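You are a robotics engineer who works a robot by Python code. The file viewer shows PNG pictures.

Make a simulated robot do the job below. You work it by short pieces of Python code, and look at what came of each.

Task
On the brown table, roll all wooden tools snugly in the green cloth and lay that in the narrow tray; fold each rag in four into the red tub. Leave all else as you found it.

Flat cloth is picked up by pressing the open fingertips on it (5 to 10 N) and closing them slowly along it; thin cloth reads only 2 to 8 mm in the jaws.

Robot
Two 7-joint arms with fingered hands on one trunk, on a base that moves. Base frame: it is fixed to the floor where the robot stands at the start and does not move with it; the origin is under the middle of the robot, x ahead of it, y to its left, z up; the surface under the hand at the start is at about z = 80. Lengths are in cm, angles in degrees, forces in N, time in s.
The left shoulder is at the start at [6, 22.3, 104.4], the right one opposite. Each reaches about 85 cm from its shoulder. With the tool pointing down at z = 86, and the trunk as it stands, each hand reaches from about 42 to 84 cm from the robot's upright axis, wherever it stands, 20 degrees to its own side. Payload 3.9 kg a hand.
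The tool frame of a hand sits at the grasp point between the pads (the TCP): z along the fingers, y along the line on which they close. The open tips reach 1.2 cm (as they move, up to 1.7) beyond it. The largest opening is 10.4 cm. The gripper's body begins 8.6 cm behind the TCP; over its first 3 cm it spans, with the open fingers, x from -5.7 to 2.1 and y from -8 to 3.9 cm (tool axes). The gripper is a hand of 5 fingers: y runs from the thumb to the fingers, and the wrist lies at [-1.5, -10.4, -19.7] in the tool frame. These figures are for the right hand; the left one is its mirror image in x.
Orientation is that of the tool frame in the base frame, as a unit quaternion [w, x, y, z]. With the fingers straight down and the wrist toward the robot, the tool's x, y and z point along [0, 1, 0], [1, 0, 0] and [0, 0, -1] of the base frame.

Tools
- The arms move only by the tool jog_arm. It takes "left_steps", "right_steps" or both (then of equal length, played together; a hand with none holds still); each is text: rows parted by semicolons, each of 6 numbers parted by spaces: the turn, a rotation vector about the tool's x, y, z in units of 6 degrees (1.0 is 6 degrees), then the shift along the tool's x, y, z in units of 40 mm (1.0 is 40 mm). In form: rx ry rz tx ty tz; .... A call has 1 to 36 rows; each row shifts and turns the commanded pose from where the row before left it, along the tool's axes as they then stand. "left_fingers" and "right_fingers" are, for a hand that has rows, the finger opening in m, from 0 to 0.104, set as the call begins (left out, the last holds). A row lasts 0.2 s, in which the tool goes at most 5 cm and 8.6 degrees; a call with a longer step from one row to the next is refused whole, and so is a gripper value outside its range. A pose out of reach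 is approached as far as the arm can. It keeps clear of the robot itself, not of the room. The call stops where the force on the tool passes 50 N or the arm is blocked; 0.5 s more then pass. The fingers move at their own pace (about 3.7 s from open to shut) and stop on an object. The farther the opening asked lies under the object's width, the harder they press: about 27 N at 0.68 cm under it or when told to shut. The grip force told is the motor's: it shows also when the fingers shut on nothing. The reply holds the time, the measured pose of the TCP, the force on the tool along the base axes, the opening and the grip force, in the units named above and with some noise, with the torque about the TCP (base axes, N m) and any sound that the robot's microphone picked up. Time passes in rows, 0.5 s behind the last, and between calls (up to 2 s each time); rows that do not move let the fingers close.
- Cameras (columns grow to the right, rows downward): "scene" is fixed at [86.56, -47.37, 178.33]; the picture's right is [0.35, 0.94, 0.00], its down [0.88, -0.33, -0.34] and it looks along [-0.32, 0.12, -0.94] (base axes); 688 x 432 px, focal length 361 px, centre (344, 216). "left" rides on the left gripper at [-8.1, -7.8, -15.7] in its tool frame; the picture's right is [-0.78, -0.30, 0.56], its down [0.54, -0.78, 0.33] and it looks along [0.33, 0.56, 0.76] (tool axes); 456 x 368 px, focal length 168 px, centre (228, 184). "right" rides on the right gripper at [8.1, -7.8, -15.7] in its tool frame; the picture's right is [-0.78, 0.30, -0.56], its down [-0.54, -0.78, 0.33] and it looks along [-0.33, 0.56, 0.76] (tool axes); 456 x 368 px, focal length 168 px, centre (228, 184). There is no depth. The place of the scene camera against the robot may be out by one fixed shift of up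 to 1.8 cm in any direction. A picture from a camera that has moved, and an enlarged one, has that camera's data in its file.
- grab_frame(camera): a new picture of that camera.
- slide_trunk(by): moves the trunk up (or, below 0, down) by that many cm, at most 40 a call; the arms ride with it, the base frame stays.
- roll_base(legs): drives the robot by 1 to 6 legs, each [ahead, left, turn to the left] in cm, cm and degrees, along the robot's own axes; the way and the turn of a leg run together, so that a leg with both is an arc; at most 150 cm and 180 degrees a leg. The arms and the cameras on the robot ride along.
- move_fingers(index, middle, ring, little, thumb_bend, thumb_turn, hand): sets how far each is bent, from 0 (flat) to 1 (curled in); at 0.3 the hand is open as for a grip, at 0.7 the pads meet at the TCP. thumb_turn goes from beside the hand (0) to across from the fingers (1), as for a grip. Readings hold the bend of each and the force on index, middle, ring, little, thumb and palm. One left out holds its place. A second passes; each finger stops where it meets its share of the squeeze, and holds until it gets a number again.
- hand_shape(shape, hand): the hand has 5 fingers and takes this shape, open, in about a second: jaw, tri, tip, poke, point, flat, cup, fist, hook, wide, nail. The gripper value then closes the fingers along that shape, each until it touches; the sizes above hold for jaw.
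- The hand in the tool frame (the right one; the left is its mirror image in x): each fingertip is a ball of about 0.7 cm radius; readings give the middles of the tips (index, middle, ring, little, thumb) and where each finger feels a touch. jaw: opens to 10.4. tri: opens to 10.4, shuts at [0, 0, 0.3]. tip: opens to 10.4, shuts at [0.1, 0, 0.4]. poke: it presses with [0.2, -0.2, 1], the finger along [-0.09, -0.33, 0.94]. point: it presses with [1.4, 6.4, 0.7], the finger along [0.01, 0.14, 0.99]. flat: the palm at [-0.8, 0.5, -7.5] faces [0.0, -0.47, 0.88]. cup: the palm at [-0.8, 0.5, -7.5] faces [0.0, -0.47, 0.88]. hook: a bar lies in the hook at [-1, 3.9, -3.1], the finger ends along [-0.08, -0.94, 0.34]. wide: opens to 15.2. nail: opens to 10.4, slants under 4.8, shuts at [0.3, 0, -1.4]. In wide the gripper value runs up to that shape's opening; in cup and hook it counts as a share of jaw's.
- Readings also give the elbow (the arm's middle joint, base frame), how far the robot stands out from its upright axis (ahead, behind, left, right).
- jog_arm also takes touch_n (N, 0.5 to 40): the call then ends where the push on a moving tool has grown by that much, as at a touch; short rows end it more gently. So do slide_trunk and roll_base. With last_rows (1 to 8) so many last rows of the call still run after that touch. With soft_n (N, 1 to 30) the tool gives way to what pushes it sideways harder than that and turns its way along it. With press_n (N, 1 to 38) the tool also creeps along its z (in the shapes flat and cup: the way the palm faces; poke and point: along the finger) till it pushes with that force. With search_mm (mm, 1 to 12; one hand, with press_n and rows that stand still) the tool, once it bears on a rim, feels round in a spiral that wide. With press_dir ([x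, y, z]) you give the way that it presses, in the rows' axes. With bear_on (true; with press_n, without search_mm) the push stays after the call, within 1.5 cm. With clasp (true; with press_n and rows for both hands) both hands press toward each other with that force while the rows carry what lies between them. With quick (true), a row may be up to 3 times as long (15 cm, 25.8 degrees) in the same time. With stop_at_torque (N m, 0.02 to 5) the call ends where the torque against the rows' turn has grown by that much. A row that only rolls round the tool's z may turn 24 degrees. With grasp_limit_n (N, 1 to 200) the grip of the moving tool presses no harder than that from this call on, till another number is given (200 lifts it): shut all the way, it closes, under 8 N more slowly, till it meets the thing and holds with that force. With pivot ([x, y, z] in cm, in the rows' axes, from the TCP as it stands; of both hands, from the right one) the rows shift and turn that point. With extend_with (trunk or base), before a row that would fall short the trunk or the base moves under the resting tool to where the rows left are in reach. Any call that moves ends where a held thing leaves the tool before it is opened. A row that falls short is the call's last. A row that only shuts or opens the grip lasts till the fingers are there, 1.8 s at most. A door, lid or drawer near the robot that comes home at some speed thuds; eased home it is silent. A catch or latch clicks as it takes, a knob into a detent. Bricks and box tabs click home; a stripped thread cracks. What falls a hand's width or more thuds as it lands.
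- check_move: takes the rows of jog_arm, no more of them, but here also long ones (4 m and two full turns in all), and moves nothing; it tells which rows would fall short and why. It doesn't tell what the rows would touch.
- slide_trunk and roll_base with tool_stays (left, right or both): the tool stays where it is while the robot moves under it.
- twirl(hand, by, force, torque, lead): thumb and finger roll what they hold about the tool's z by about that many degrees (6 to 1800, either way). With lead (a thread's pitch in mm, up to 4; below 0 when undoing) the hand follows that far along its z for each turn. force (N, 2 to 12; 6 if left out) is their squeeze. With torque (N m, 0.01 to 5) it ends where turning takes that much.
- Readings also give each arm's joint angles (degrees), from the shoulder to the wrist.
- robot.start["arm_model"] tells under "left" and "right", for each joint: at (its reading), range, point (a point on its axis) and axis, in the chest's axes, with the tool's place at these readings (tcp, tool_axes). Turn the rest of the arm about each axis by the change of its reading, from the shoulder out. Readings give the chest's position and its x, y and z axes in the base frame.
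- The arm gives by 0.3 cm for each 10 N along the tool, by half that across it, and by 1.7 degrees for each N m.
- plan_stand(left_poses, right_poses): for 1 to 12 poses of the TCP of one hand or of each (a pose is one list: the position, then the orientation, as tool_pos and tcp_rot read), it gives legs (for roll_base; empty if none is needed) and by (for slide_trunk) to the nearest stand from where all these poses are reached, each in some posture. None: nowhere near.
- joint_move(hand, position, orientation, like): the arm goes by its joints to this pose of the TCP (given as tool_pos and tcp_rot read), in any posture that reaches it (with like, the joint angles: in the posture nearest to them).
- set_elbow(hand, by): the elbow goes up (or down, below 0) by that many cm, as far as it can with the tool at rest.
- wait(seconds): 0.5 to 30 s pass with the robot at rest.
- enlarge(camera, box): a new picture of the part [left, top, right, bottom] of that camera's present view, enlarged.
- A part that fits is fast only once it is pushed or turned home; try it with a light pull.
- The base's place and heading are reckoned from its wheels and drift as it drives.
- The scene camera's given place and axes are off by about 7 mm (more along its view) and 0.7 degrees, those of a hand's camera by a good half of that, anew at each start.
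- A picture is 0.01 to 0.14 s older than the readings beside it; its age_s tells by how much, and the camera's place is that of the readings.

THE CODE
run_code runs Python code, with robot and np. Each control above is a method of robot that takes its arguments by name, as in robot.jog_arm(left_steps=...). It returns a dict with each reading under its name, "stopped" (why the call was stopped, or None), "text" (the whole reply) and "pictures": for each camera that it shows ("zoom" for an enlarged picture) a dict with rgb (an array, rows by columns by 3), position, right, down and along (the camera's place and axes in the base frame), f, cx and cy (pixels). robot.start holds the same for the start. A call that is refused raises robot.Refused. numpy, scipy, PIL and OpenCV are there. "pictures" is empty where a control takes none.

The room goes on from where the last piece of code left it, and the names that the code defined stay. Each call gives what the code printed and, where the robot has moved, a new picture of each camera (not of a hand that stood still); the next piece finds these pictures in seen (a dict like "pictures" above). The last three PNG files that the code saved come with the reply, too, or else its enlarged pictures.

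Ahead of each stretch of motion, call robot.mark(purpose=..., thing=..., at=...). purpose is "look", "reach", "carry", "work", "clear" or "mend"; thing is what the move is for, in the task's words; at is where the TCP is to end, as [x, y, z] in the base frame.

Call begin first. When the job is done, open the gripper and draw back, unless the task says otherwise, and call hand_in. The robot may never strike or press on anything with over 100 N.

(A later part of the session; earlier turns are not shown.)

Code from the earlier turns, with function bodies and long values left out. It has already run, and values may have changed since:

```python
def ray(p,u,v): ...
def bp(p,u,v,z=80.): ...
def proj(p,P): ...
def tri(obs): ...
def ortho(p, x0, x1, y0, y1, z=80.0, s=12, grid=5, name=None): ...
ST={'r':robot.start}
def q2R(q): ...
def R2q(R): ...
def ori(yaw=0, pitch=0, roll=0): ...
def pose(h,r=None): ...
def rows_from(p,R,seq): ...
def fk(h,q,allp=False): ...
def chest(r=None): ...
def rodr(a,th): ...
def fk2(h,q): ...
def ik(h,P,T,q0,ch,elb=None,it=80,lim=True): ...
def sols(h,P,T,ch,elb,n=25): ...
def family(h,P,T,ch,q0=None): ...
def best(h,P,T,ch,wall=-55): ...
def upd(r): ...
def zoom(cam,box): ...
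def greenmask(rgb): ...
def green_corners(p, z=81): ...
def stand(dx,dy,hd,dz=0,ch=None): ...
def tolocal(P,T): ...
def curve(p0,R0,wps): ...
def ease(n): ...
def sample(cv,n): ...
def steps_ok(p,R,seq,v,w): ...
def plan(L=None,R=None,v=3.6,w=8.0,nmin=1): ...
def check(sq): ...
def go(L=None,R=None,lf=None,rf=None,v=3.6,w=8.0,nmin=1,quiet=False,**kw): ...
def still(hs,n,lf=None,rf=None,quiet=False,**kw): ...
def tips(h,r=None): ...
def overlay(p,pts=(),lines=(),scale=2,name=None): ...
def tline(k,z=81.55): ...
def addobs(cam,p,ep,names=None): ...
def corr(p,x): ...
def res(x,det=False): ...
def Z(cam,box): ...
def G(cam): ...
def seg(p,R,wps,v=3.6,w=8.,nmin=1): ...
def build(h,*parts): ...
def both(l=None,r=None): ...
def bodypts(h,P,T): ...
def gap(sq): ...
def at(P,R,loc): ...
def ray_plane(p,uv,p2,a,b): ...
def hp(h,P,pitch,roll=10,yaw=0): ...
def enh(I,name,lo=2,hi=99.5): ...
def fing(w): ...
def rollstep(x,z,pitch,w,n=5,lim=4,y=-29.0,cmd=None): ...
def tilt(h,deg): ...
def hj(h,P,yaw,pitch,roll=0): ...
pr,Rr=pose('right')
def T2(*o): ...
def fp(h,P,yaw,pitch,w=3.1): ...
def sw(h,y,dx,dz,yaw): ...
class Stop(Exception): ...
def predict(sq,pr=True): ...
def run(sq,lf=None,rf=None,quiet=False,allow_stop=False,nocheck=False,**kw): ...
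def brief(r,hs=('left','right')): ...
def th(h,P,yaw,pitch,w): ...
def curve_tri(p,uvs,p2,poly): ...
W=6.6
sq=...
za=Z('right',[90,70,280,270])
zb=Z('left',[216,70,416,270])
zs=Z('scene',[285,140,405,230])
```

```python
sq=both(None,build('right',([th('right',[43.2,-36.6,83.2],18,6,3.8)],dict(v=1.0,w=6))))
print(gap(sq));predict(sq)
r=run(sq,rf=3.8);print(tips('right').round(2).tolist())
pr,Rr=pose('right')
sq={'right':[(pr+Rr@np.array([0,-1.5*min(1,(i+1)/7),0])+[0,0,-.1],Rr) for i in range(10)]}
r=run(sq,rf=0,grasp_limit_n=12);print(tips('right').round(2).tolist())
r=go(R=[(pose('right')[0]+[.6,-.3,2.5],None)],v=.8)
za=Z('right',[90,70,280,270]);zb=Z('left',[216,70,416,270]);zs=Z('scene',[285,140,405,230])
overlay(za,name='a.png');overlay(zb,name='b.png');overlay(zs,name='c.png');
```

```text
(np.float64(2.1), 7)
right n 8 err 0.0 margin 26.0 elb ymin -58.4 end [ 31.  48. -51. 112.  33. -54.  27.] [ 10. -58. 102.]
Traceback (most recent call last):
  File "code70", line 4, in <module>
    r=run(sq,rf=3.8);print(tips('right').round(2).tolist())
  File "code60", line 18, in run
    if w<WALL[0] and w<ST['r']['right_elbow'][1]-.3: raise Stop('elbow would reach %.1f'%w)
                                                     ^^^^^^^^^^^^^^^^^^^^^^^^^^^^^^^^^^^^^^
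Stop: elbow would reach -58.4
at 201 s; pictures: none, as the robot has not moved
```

```python
r=upd(robot.set_elbow(hand='right',by=-3));brief(r,['right'])
sq=both(None,build('right',([th('right',[43.2,-36.6,83.2],18,6,3.8)],dict(v=1.0,w=6))))
print(gap(sq));predict(sq)
r=run(sq,rf=3.8);print(tips('right').round(2).tolist())
pr,Rr=pose('right')
sq={'right':[(pr+Rr@np.array([0,-1.5*min(1,(i+1)/7),0])+[0,0,-.1],Rr) for i in range(10)]}
r=run(sq,rf=0,grasp_limit_n=12);print(tips('right').round(2).tolist())
r=go(R=[(pose('right')[0]+[.6,-.3,2.5],None)],v=.8)
za=Z('right',[90,70,280,270]);zb=Z('left',[216,70,416,270]);zs=Z('scene',[285,140,405,230])
overlay(za,name='a.png');overlay(zb,name='b.png');overlay(zs,name='c.png');
```

```text
t 201.7 stopped: None 
  right pos [46.57, -36.05, 86.37] F [-0.5, 0.2, -0.2] w 6.7 gf 0.2 ff [0.0, 0.1, 0.0, 0.1, 0.0, 0.0] elb [-3.5, -43.4, 90.5] q [-8, 20, -15, 117, -10, -28, 26]
(np.float64(2.1), 7)
right n 8 err 0.0 margin 26.0 elb ymin -54.3 end [ 20.  39. -33. 112.  32. -61.  13.] [  8. -54.  97.]
t 204.4 stopped: None 
  right pos [45.66, -35.76, 83.8] F [-0.5, 0.0, -0.5] w 3.78 gf 0.1 ff [0.1, 0.0, 0.0, 0.0, 0.0, 0.1] elb [7.7, -54.1, 96.8] q [19, 38, -33, 112, 32, -62, 13]
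[[47.93, -34.35, 83.61], [48.49, -36.0, 83.72], [49.08, -37.59, 84.19], [49.44, -38.98, 85.44], [43.14, -36.61, 83.26]]
t 206.8 stopped: None 
  right pos [44.3, -36.28, 83.53] F [-0.2, 0.4, -0.6] w 0.0 gf 12.4 ff [0.0, 0.0, 0.0, 0.1, 0.0, 0.0] elb [6.3, -54.7, 97.0] q [17, 40, -32, 114, 32, -61, 14]
[[44.46, -35.51, 83.02], [44.63, -37.32, 83.14], [45.21, -38.97, 83.65], [45.71, -40.35, 84.85], [43.63, -36.56, 83.04]]
Traceback (most recent call last):
  File "code71", line 9, in <module>
    r=go(R=[(pose('right')[0]+[.6,-.3,2.5],None)],v=.8)
  File "code15", line 46, in go
    return run(plan(L,R,v,w,nmin),lf,rf,quiet,**kw)
  File "code60", line 20, in run
    if g[0]<0: raise Stop('hands too close %s'%(g,))
               ^^^^^^^^^^^^^^^^^^^^^^^^^^^^^^^^^^^^^
Stop: hands too close (np.float64(-0.2), 4)
at 207 s; pictures: scene, right
```

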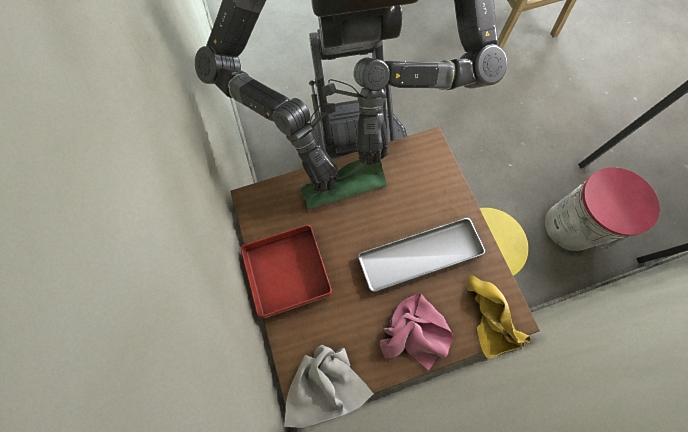

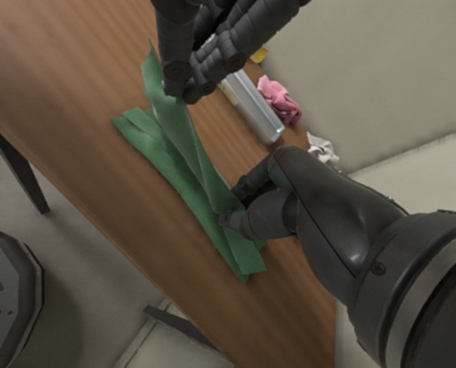

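```python
r=upd(robot.set_elbow(hand='right',by=-4));brief(r,['right'])
sq=both(build('left',([hj('left',[50,-25.0,90.3],-25,-14),hj('left',[57,-24.6,86.5],-25,-26)],dict(nmin=14))),
        build('right',2,([hj('right',[45.6,-36.6,86.2],18,12),hj('right',[50.3,-36.4,87.5],18,14),hj('right',[55.6,-36.2,83.4],18,10)],dict(nmin=14))))
print(gap(sq));predict(sq)
r=run(sq)
za=Z('right',[20,100,280,368]);zb=Z('left',[196,100,456,368]);zs=Z('scene',[285,140,405,240])
overlay(za,name='a.png');overlay(zb,name='b.png');overlay(zs,name='c.png');
```

```text
t 207.8 stopped: None 
  right pos [44.29, -36.2, 83.57] F [-0.6, 0.0, -0.4] w 0.0 gf 12.1 ff [0.0, 0.0, 0.1, 0.0, 0.1, 0.0] elb [5.3, -50.3, 93.6] q [11, 30, -21, 114, 30, -67, 3]
(np.float64(2.4), 0)
left n 16 err 0.0 margin 21.0 elb ymin 3.7 end [ 65.  -0. -60.  49.  54. -77.  30.] [ 38.   4. 108.]
right n 16 err 0.0 margin 27.0 elb ymin -50.6 end [ 27.  22. -25.  92.  31. -60.  -4.] [ 14. -47.  95.]
t 212.2 stopped: None 
  left pos [57.61, -24.68, 86.89] F [0.3, 1.0, 0.3] w 0.0 gf 12.3 ff [0.0, 0.0, 0.0, 0.1, 0.1, 0.0] elb [38.2, 4.2, 107.7] q [64, 1, -60, 52, 53, -77, 31]
  right pos [55.85, -36.15, 84.07] F [-1.0, 0.2, -0.6] w 0.0 gf 12.0 ff [0.0, 0.1, 0.0, 0.1, 0.0, 0.0] elb [14.3, -47.6, 94.8] q [27, 22, -25, 92, 31, -60, -4]
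at 212 s; pictures: scene, right, left, a.png, b.png, c.png
```

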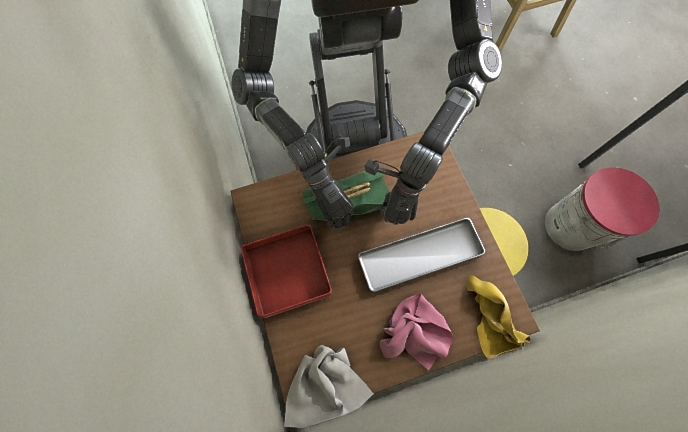

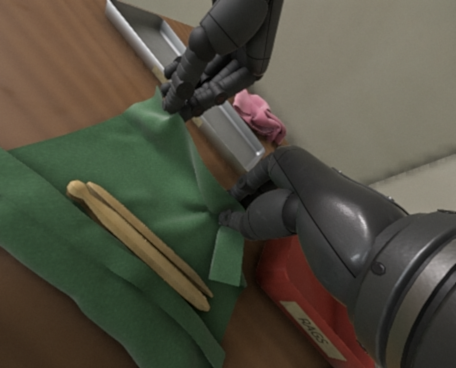

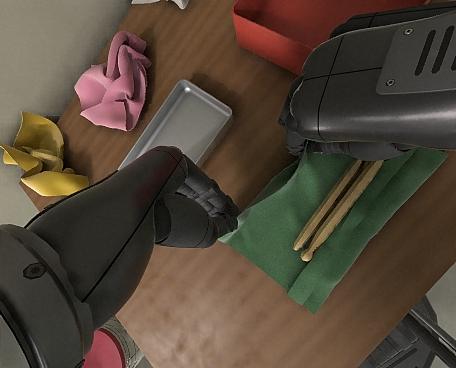

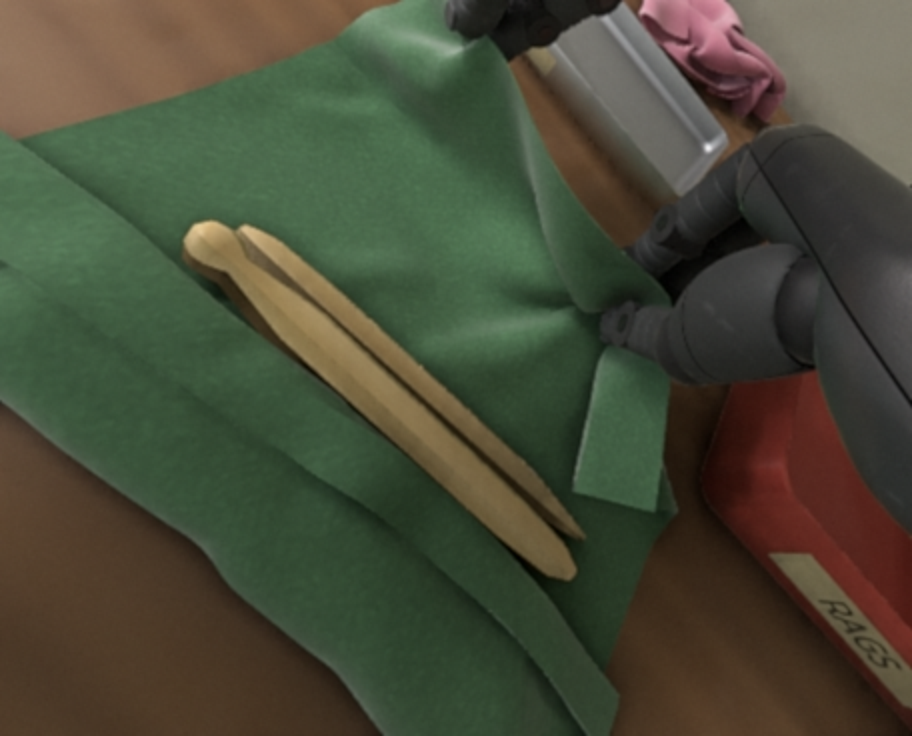

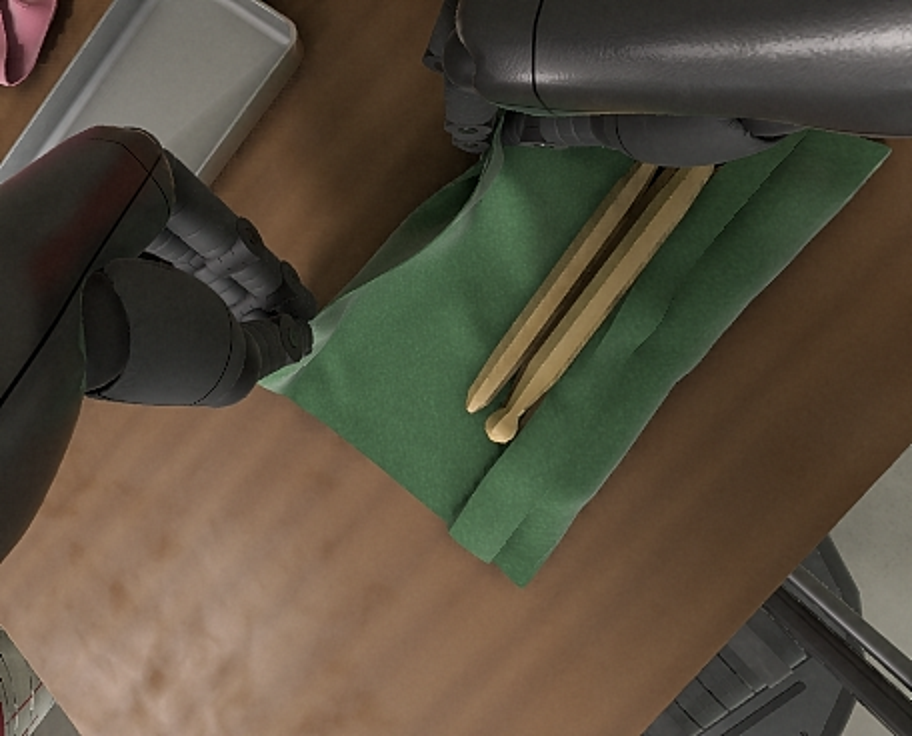

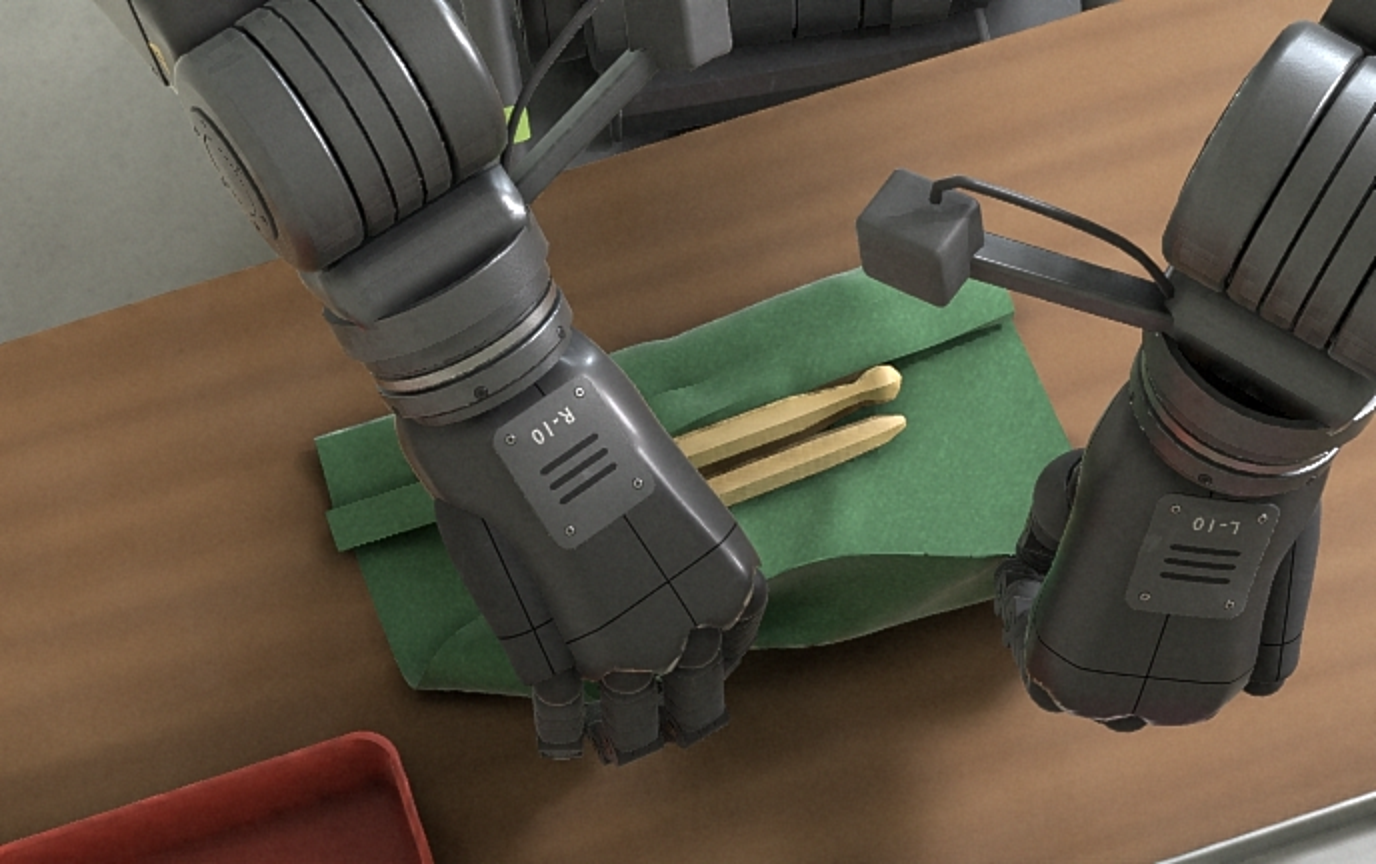

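```python
robot.mark(purpose='mend',thing='green cloth',at=[60,-36.5,82])
sq=both(build('left',([hj('left',[60.6,-24.0,83.5],-25,-26)],dict(nmin=6))),
        build('right',([hj('right',[57.3,-36.3,83.0],16,4)],dict(nmin=6))))
print(gap(sq));predict(sq);r=run(sq)
pr,Rr=pose('right')
sq=both(build('left',3,([hj('left',[61.2,-23.8,82.3],-25,-26)],dict(nmin=6))),
        build('right',([(pr+[.3,0,-.3],None)],dict(nmin=4)),([th('right',[58.2,-37.8,81.6],12,10,3.2),th('right',[61.5,-38,81.4],10,12,3.2)],dict(v=.8))))
print(gap(sq));predict(sq);r=run(sq,rf=3.2)
za=Z('right',[20,100,280,368]);zb=Z('left',[196,100,456,368]);zs=Z('scene',[285,160,425,270])
overlay(za,name='a.png');overlay(zb,name='b.png');overlay(zs,name='c.png');
```

```text
(np.float64(7.8), 0)
left n 6 err 0.0 margin 15.0 elb ymin -0.5 end [ 68.  -8. -58.  26.  56. -68.  17.] [ 38.  -0. 110.]
right n 6 err 0.0 margin 42.0 elb ymin -47.4 end [ 34.  19. -26.  84.  32. -65.  -3.] [ 18. -46.  96.]
t 214.2 stopped: None 
  left pos [61.14, -24.24, 83.88] F [0.1, 0.5, 0.4] w 0.0 gf 11.7 ff [0.0, 0.0, 0.0, 0.0, 0.1, 0.0] elb [38.2, 0.2, 110.5] q [70, -6, -66, 28, 64, -67, 18]
  right pos [57.59, -36.22, 83.58] F [-1.4, 0.0, -0.4] w 0.0 gf 12.1 ff [0.0, 0.0, 0.0, 0.0, 0.0, 0.0] elb [17.5, -46.5, 96.0] q [33, 20, -27, 85, 31, -65, -3]
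(np.float64(5.6), 14)
left n 15 err 0.0 margin 12.0 elb ymin -2.5 end [ 71. -11. -65.  16.  65. -63.  11.] [ 38.  -2. 111.]
right n 15 err 0.0 margin 38.0 elb ymin -46.4 end [ 36.  15. -25.  71.  26. -50.  -3.] [ 20. -44.  96.]
t 219.0 stopped: None 
  left pos [61.75, -24.0, 82.73] F [0.1, 0.5, 0.9] w 0.0 gf 11.8 ff [0.0, 0.0, 0.0, 0.0, 0.1, 0.0] elb [37.8, -1.9, 111.5] q [72, -10, -71, 18, 72, -63, 12]
  right pos [63.71, -37.62, 82.16] F [-1.1, -0.6, 0.3] w 3.35 gf 0.0 ff [0.7, 0.0, 0.0, 0.0, 0.1, 0.0] elb [19.71, -44.2, 96.5] q [36, 15, -25, 71, 26, -51, -2]
at 219 s; pictures: scene, right, left, a.png, b.png, c.png
```

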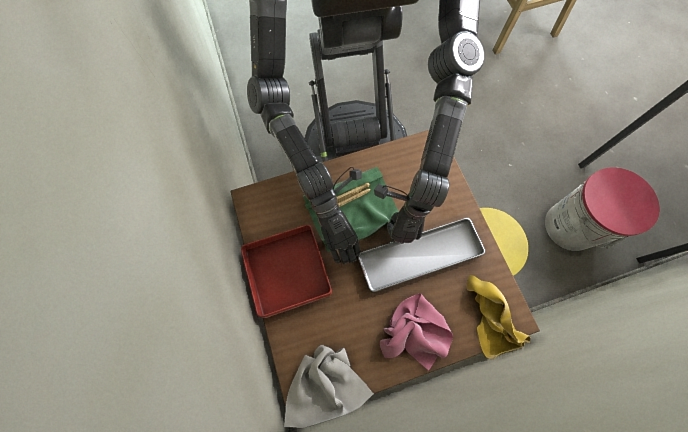

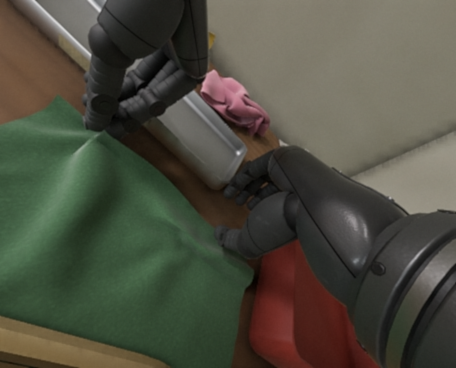

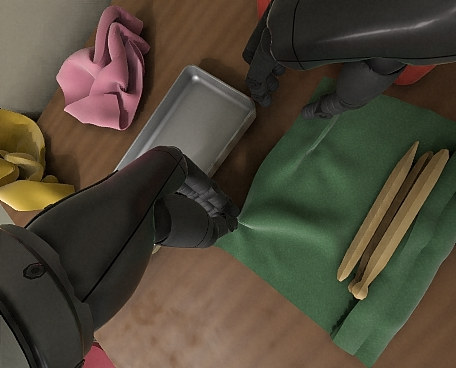

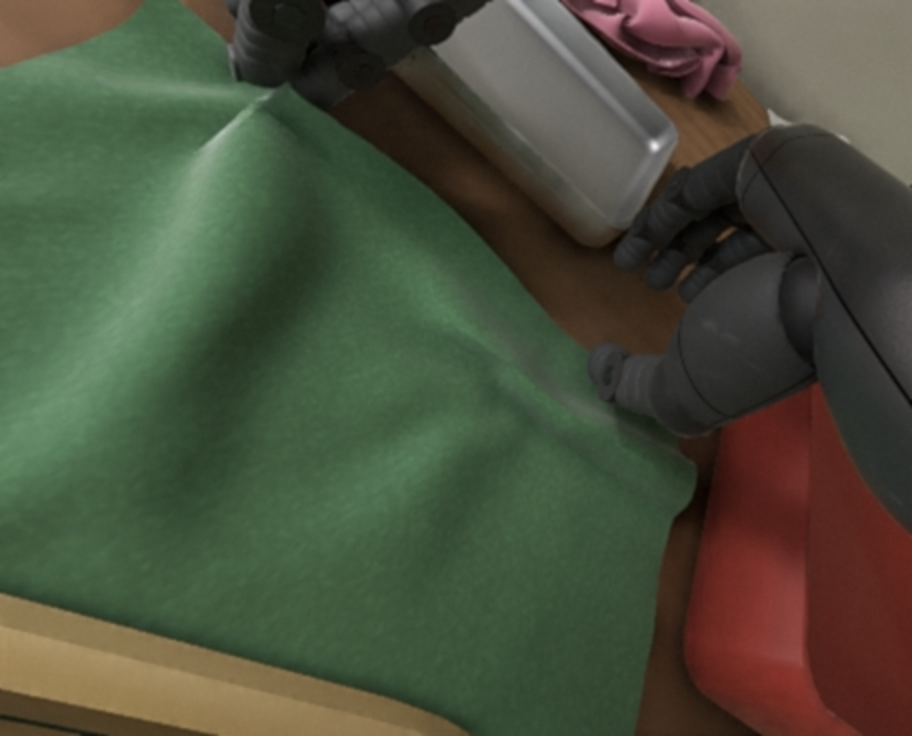

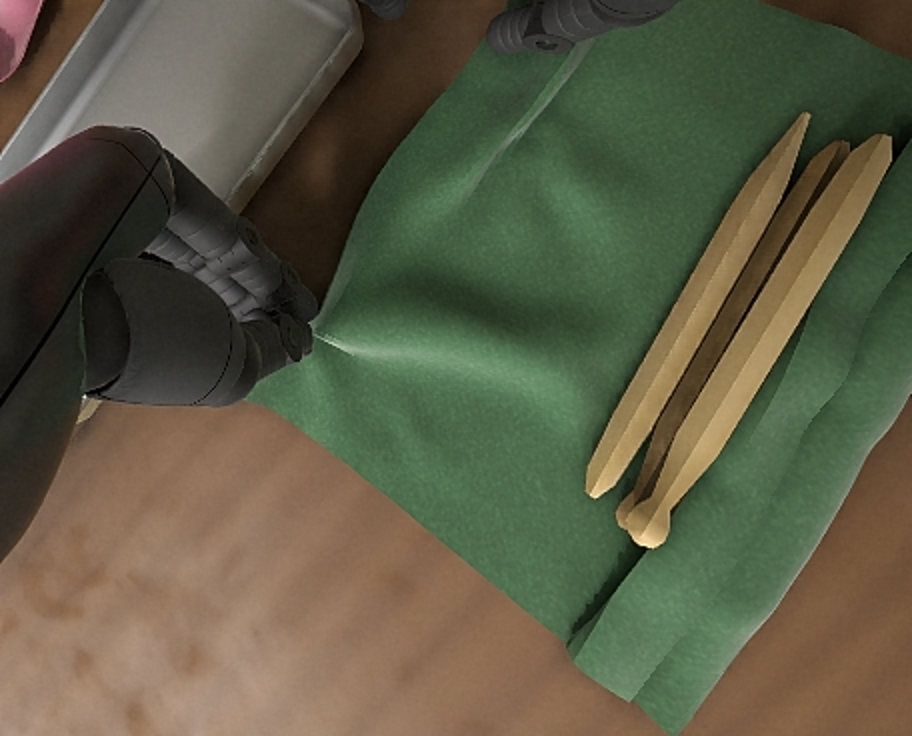

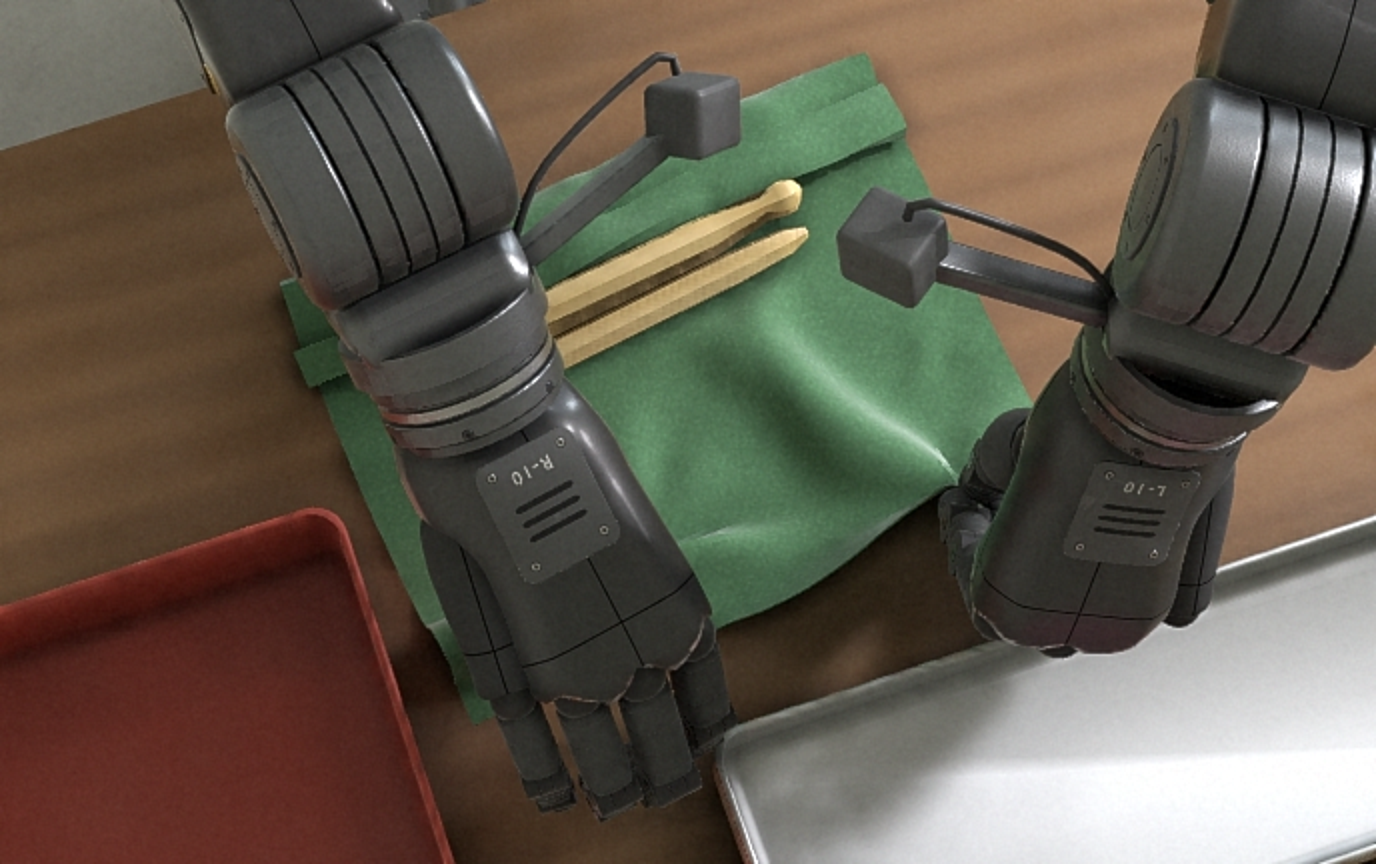

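```python
brief(ST['r'],['left','right'])
for h in ['left','right']:
    print(h,np.round(tips(h),1))
ps=G('scene'); pl=G('left'); pr=G('right')
from PIL import Image
Image.fromarray(pl['rgb']).resize((912,736),Image.LANCZOS).save('l.png')
Image.fromarray(pr['rgb']).resize((912,736),Image.LANCZOS).save('r.png')
Image.fromarray(ps['rgb']).resize((1376,864),Image.LANCZOS).save('s.png')
```

```text
t 219.0 stopped: None 
  left pos [61.75, -24.0, 82.73] F [0.1, 0.5, 0.9] w 0.0 gf 11.8 ff [0.0, 0.0, 0.0, 0.0, 0.1, 0.0] elb [37.8, -1.9, 111.5] q [72, -10, -71, 18, 72, -63, 12]
  right pos [63.71, -37.62, 82.16] F [-1.1, -0.6, 0.3] w 3.35 gf 0.0 ff [0.7, 0.0, 0.0, 0.0, 0.1, 0.0] elb [19.71, -44.2, 96.5] q [36, 15, -25, 71, 26, -51, -2]
left [[ 61.6 -24.6  82.4]
 [ 61.9 -23.   82.2]
 [ 62.9 -21.5  82.2]
 [ 64.1 -20.1  82.9]
 [ 61.2 -23.6  82.7]]
right [[ 65.9 -36.6  82.2]
 [ 66.2 -38.3  82.3]
 [ 66.5 -39.9  82.7]
 [ 66.6 -41.3  84. ]
 [ 61.5 -38.   81.4]]
at 219 s; pictures: l.png, r.png, s.png
```

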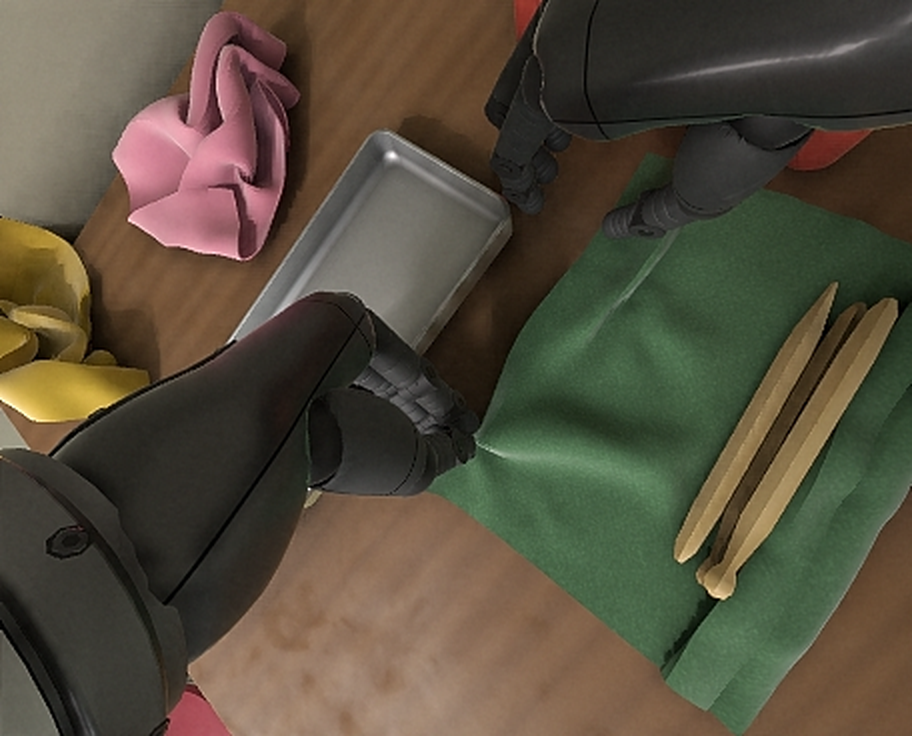

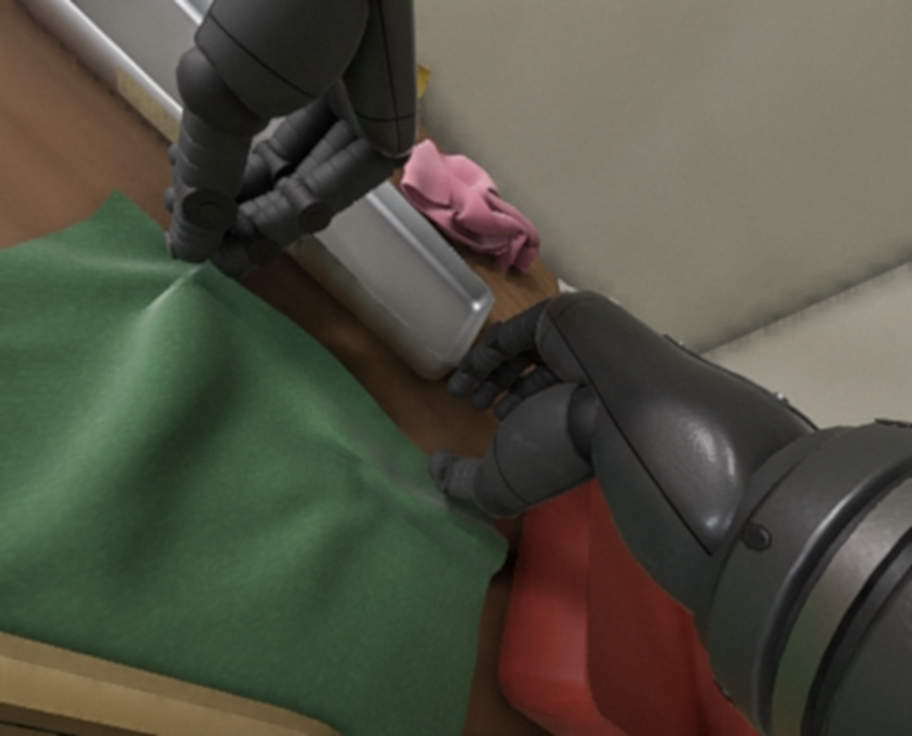

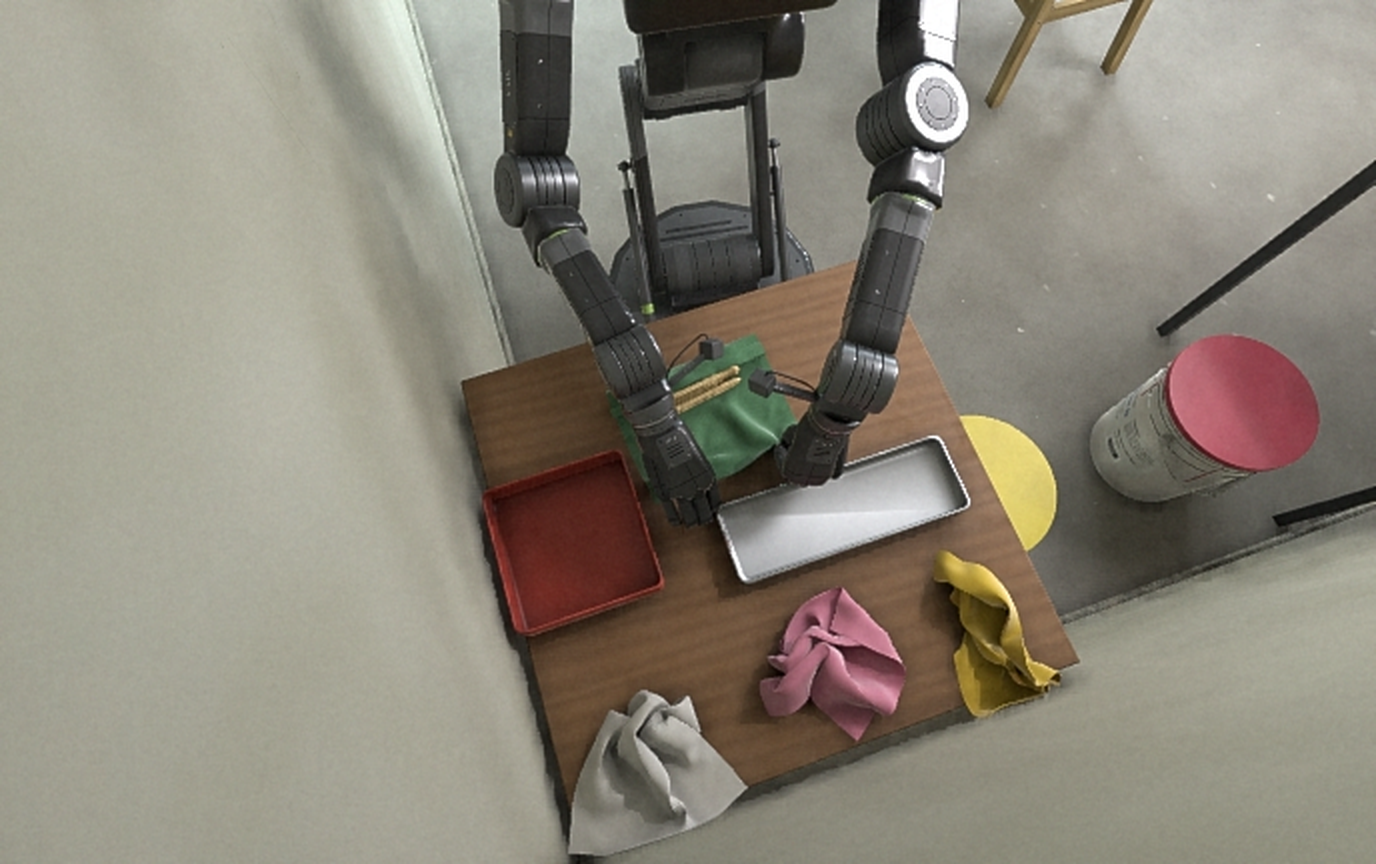

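```python
import inspect
z1=Z('left',[300,120,456,368]); z2=Z('scene',[295,155,415,255])
print(z1['rgb'].shape,z2['rgb'].shape)
```

```text
(368, 456, 3) (432, 688, 3)
at 219 s; pictures: 331_zoom.png, 332_zoom.png
```

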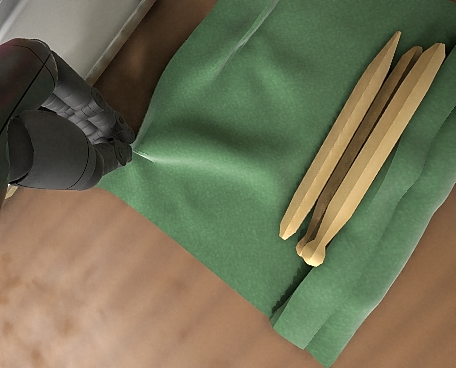

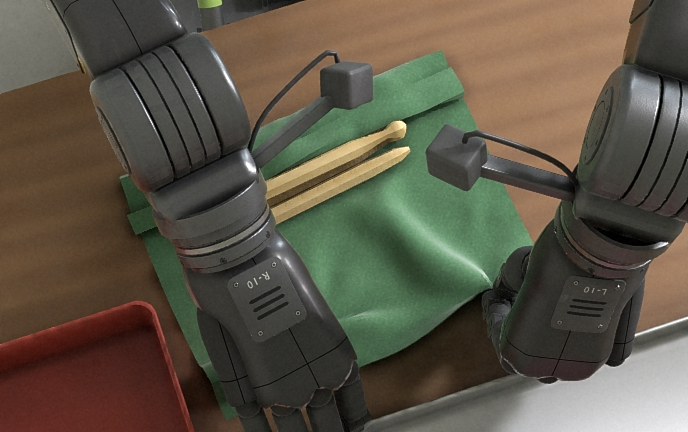

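```python
za=Z('left',[320,270,420,368]); zb=Z('scene',[352,162,392,192]); zc=Z('left',[385,120,456,270])
for n,p in (('a.png',za),('b.png',zb),('c.png',zc)): overlay(p,name=n)
print(tri([(z1,306,348),(z2,459,80)]),tri([(z1,272,322),(z2,465,97)]),tri([(z1,332,366),(z2,443,52)]))
print(tri([(z1,314,254),(z2,397,130)]),tri([(z1,283,238),(z2,410,151)]))
```

```text
(array([ 46.49924264, -21.26941098,  83.45178966]), [0.26776116409967926, 0.26776116409967177]) (array([ 46.80874905, -20.42992522,  80.93418874]), [0.027681155141760234, 0.02768115514176362]) (array([ 43.20776884, -20.74477385,  81.1683593 ]), [0.14748344426978796, 0.1474834442697944])
(array([ 47.81955769, -25.83988911,  81.67539153]), [0.014757565507918095, 0.014757565507908783]) (array([ 49.18751054, -25.36110303,  80.76227163]), [0.0061183602422604936, 0.006118360242262002])
at 219 s; pictures: a.png, b.png, c.png
```

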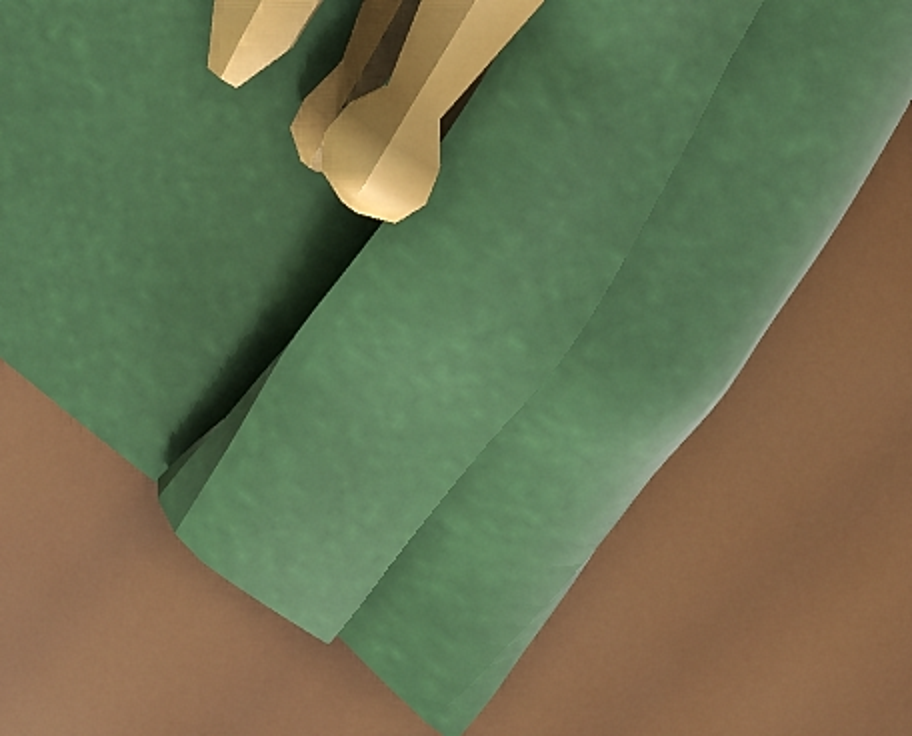

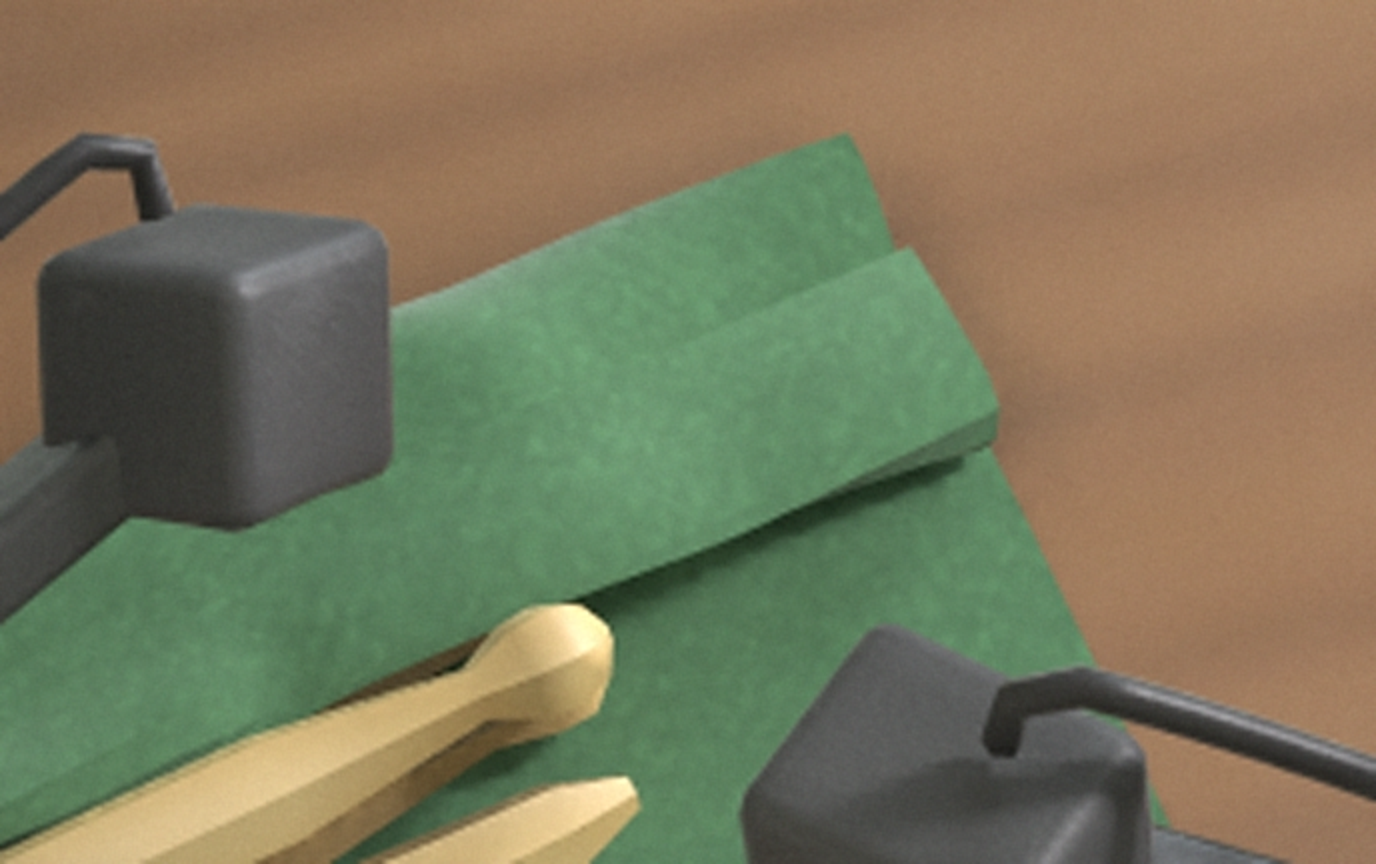

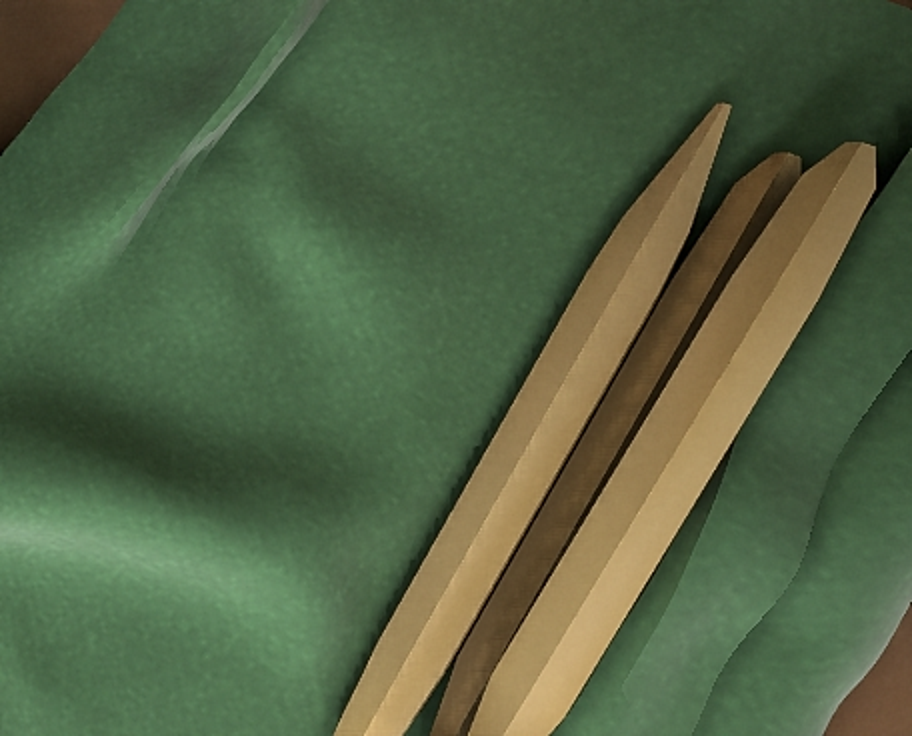

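```python
print(ST['r'].get('time'))
print('lip free corner',T2((za,330,643),(zb,910,248)))
print('fold top',T2((za,177,533),(zb,999,408)))
print('fold low',T2((za,158,485),(zb,995,443)))
print('crease',T2((za,455,735),(zb,848,133)))
print('ball',T2((za,380,160),(zb,555,655)))
print('front tool tip',T2((za,225,78),(zb,632,790)))
print('lip edge',curve_tri(za,[(400,555),(480,455),(560,360),(625,255),(700,110)],zb,[(910,248),(760,305),(600,385),(400,470)]))
print('fold edge',curve_tri(za,[(240,430),(290,345),(380,225),(480,85)],zb,[(999,408),(880,468),(770,520),(580,597),(340,695),(240,740),(0,810)]))
for uv in [(722,105),(790,158),(862,148)]: print(bp(zc,uv[0]/2,uv[1]/2,80.9).round(1),bp(zc,uv[0]/2,uv[1]/2,81.7).round(1))
I,_=ortho(pl,38,66,-48,-17,z=81.5,s=28,grid=2,name='a.png')
I,_=ortho(z2,38,66,-48,-17,z=81.5,s=28,grid=2,name='b.png')
```

```text
None
lip free corner ([44.18, -20.27, 80.38], [0.06, 0.06])
fold top ([46.29, -20.14, 80.58], [0.07, 0.07])
fold low ([46.32, -20.15, 79.82], [0.03, 0.03])
crease ([42.81, -20.46, 80.6], [0.02, 0.02])
ball ([47.63, -25.74, 81.38], [0.06, 0.06])
front tool tip ([48.69, -25.19, 79.84], [0.04, 0.04])
lip edge [([44.22, -21.71, 80.38], np.float64(0.4)), ([44.69, -23.52, 80.96], np.float64(1.2)), ([45.06, -25.16, 81.46], np.float64(0.6)), ([45.37, -26.67, 81.64], np.float64(21.6)), ([47.71, -28.5, 84.42], np.float64(180.1))]
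fold edge [([46.46, -21.68, 80.52], np.float64(0.2)), ([46.59, -22.98, 80.46], np.float64(1.6)), ([46.81, -25.03, 80.7], np.float64(0.7)), ([47.01, -27.28, 80.82], np.float64(0.9))]
[ 51.4 -40.8  80.9] [ 51.7 -40.3  81.7]
[ 50.  -40.5  80.9] [ 50.3 -40.   81.7]
[ 49.1 -41.3  80.9] [ 49.6 -40.7  81.7]
at 219 s; pictures: a.png, b.png
```

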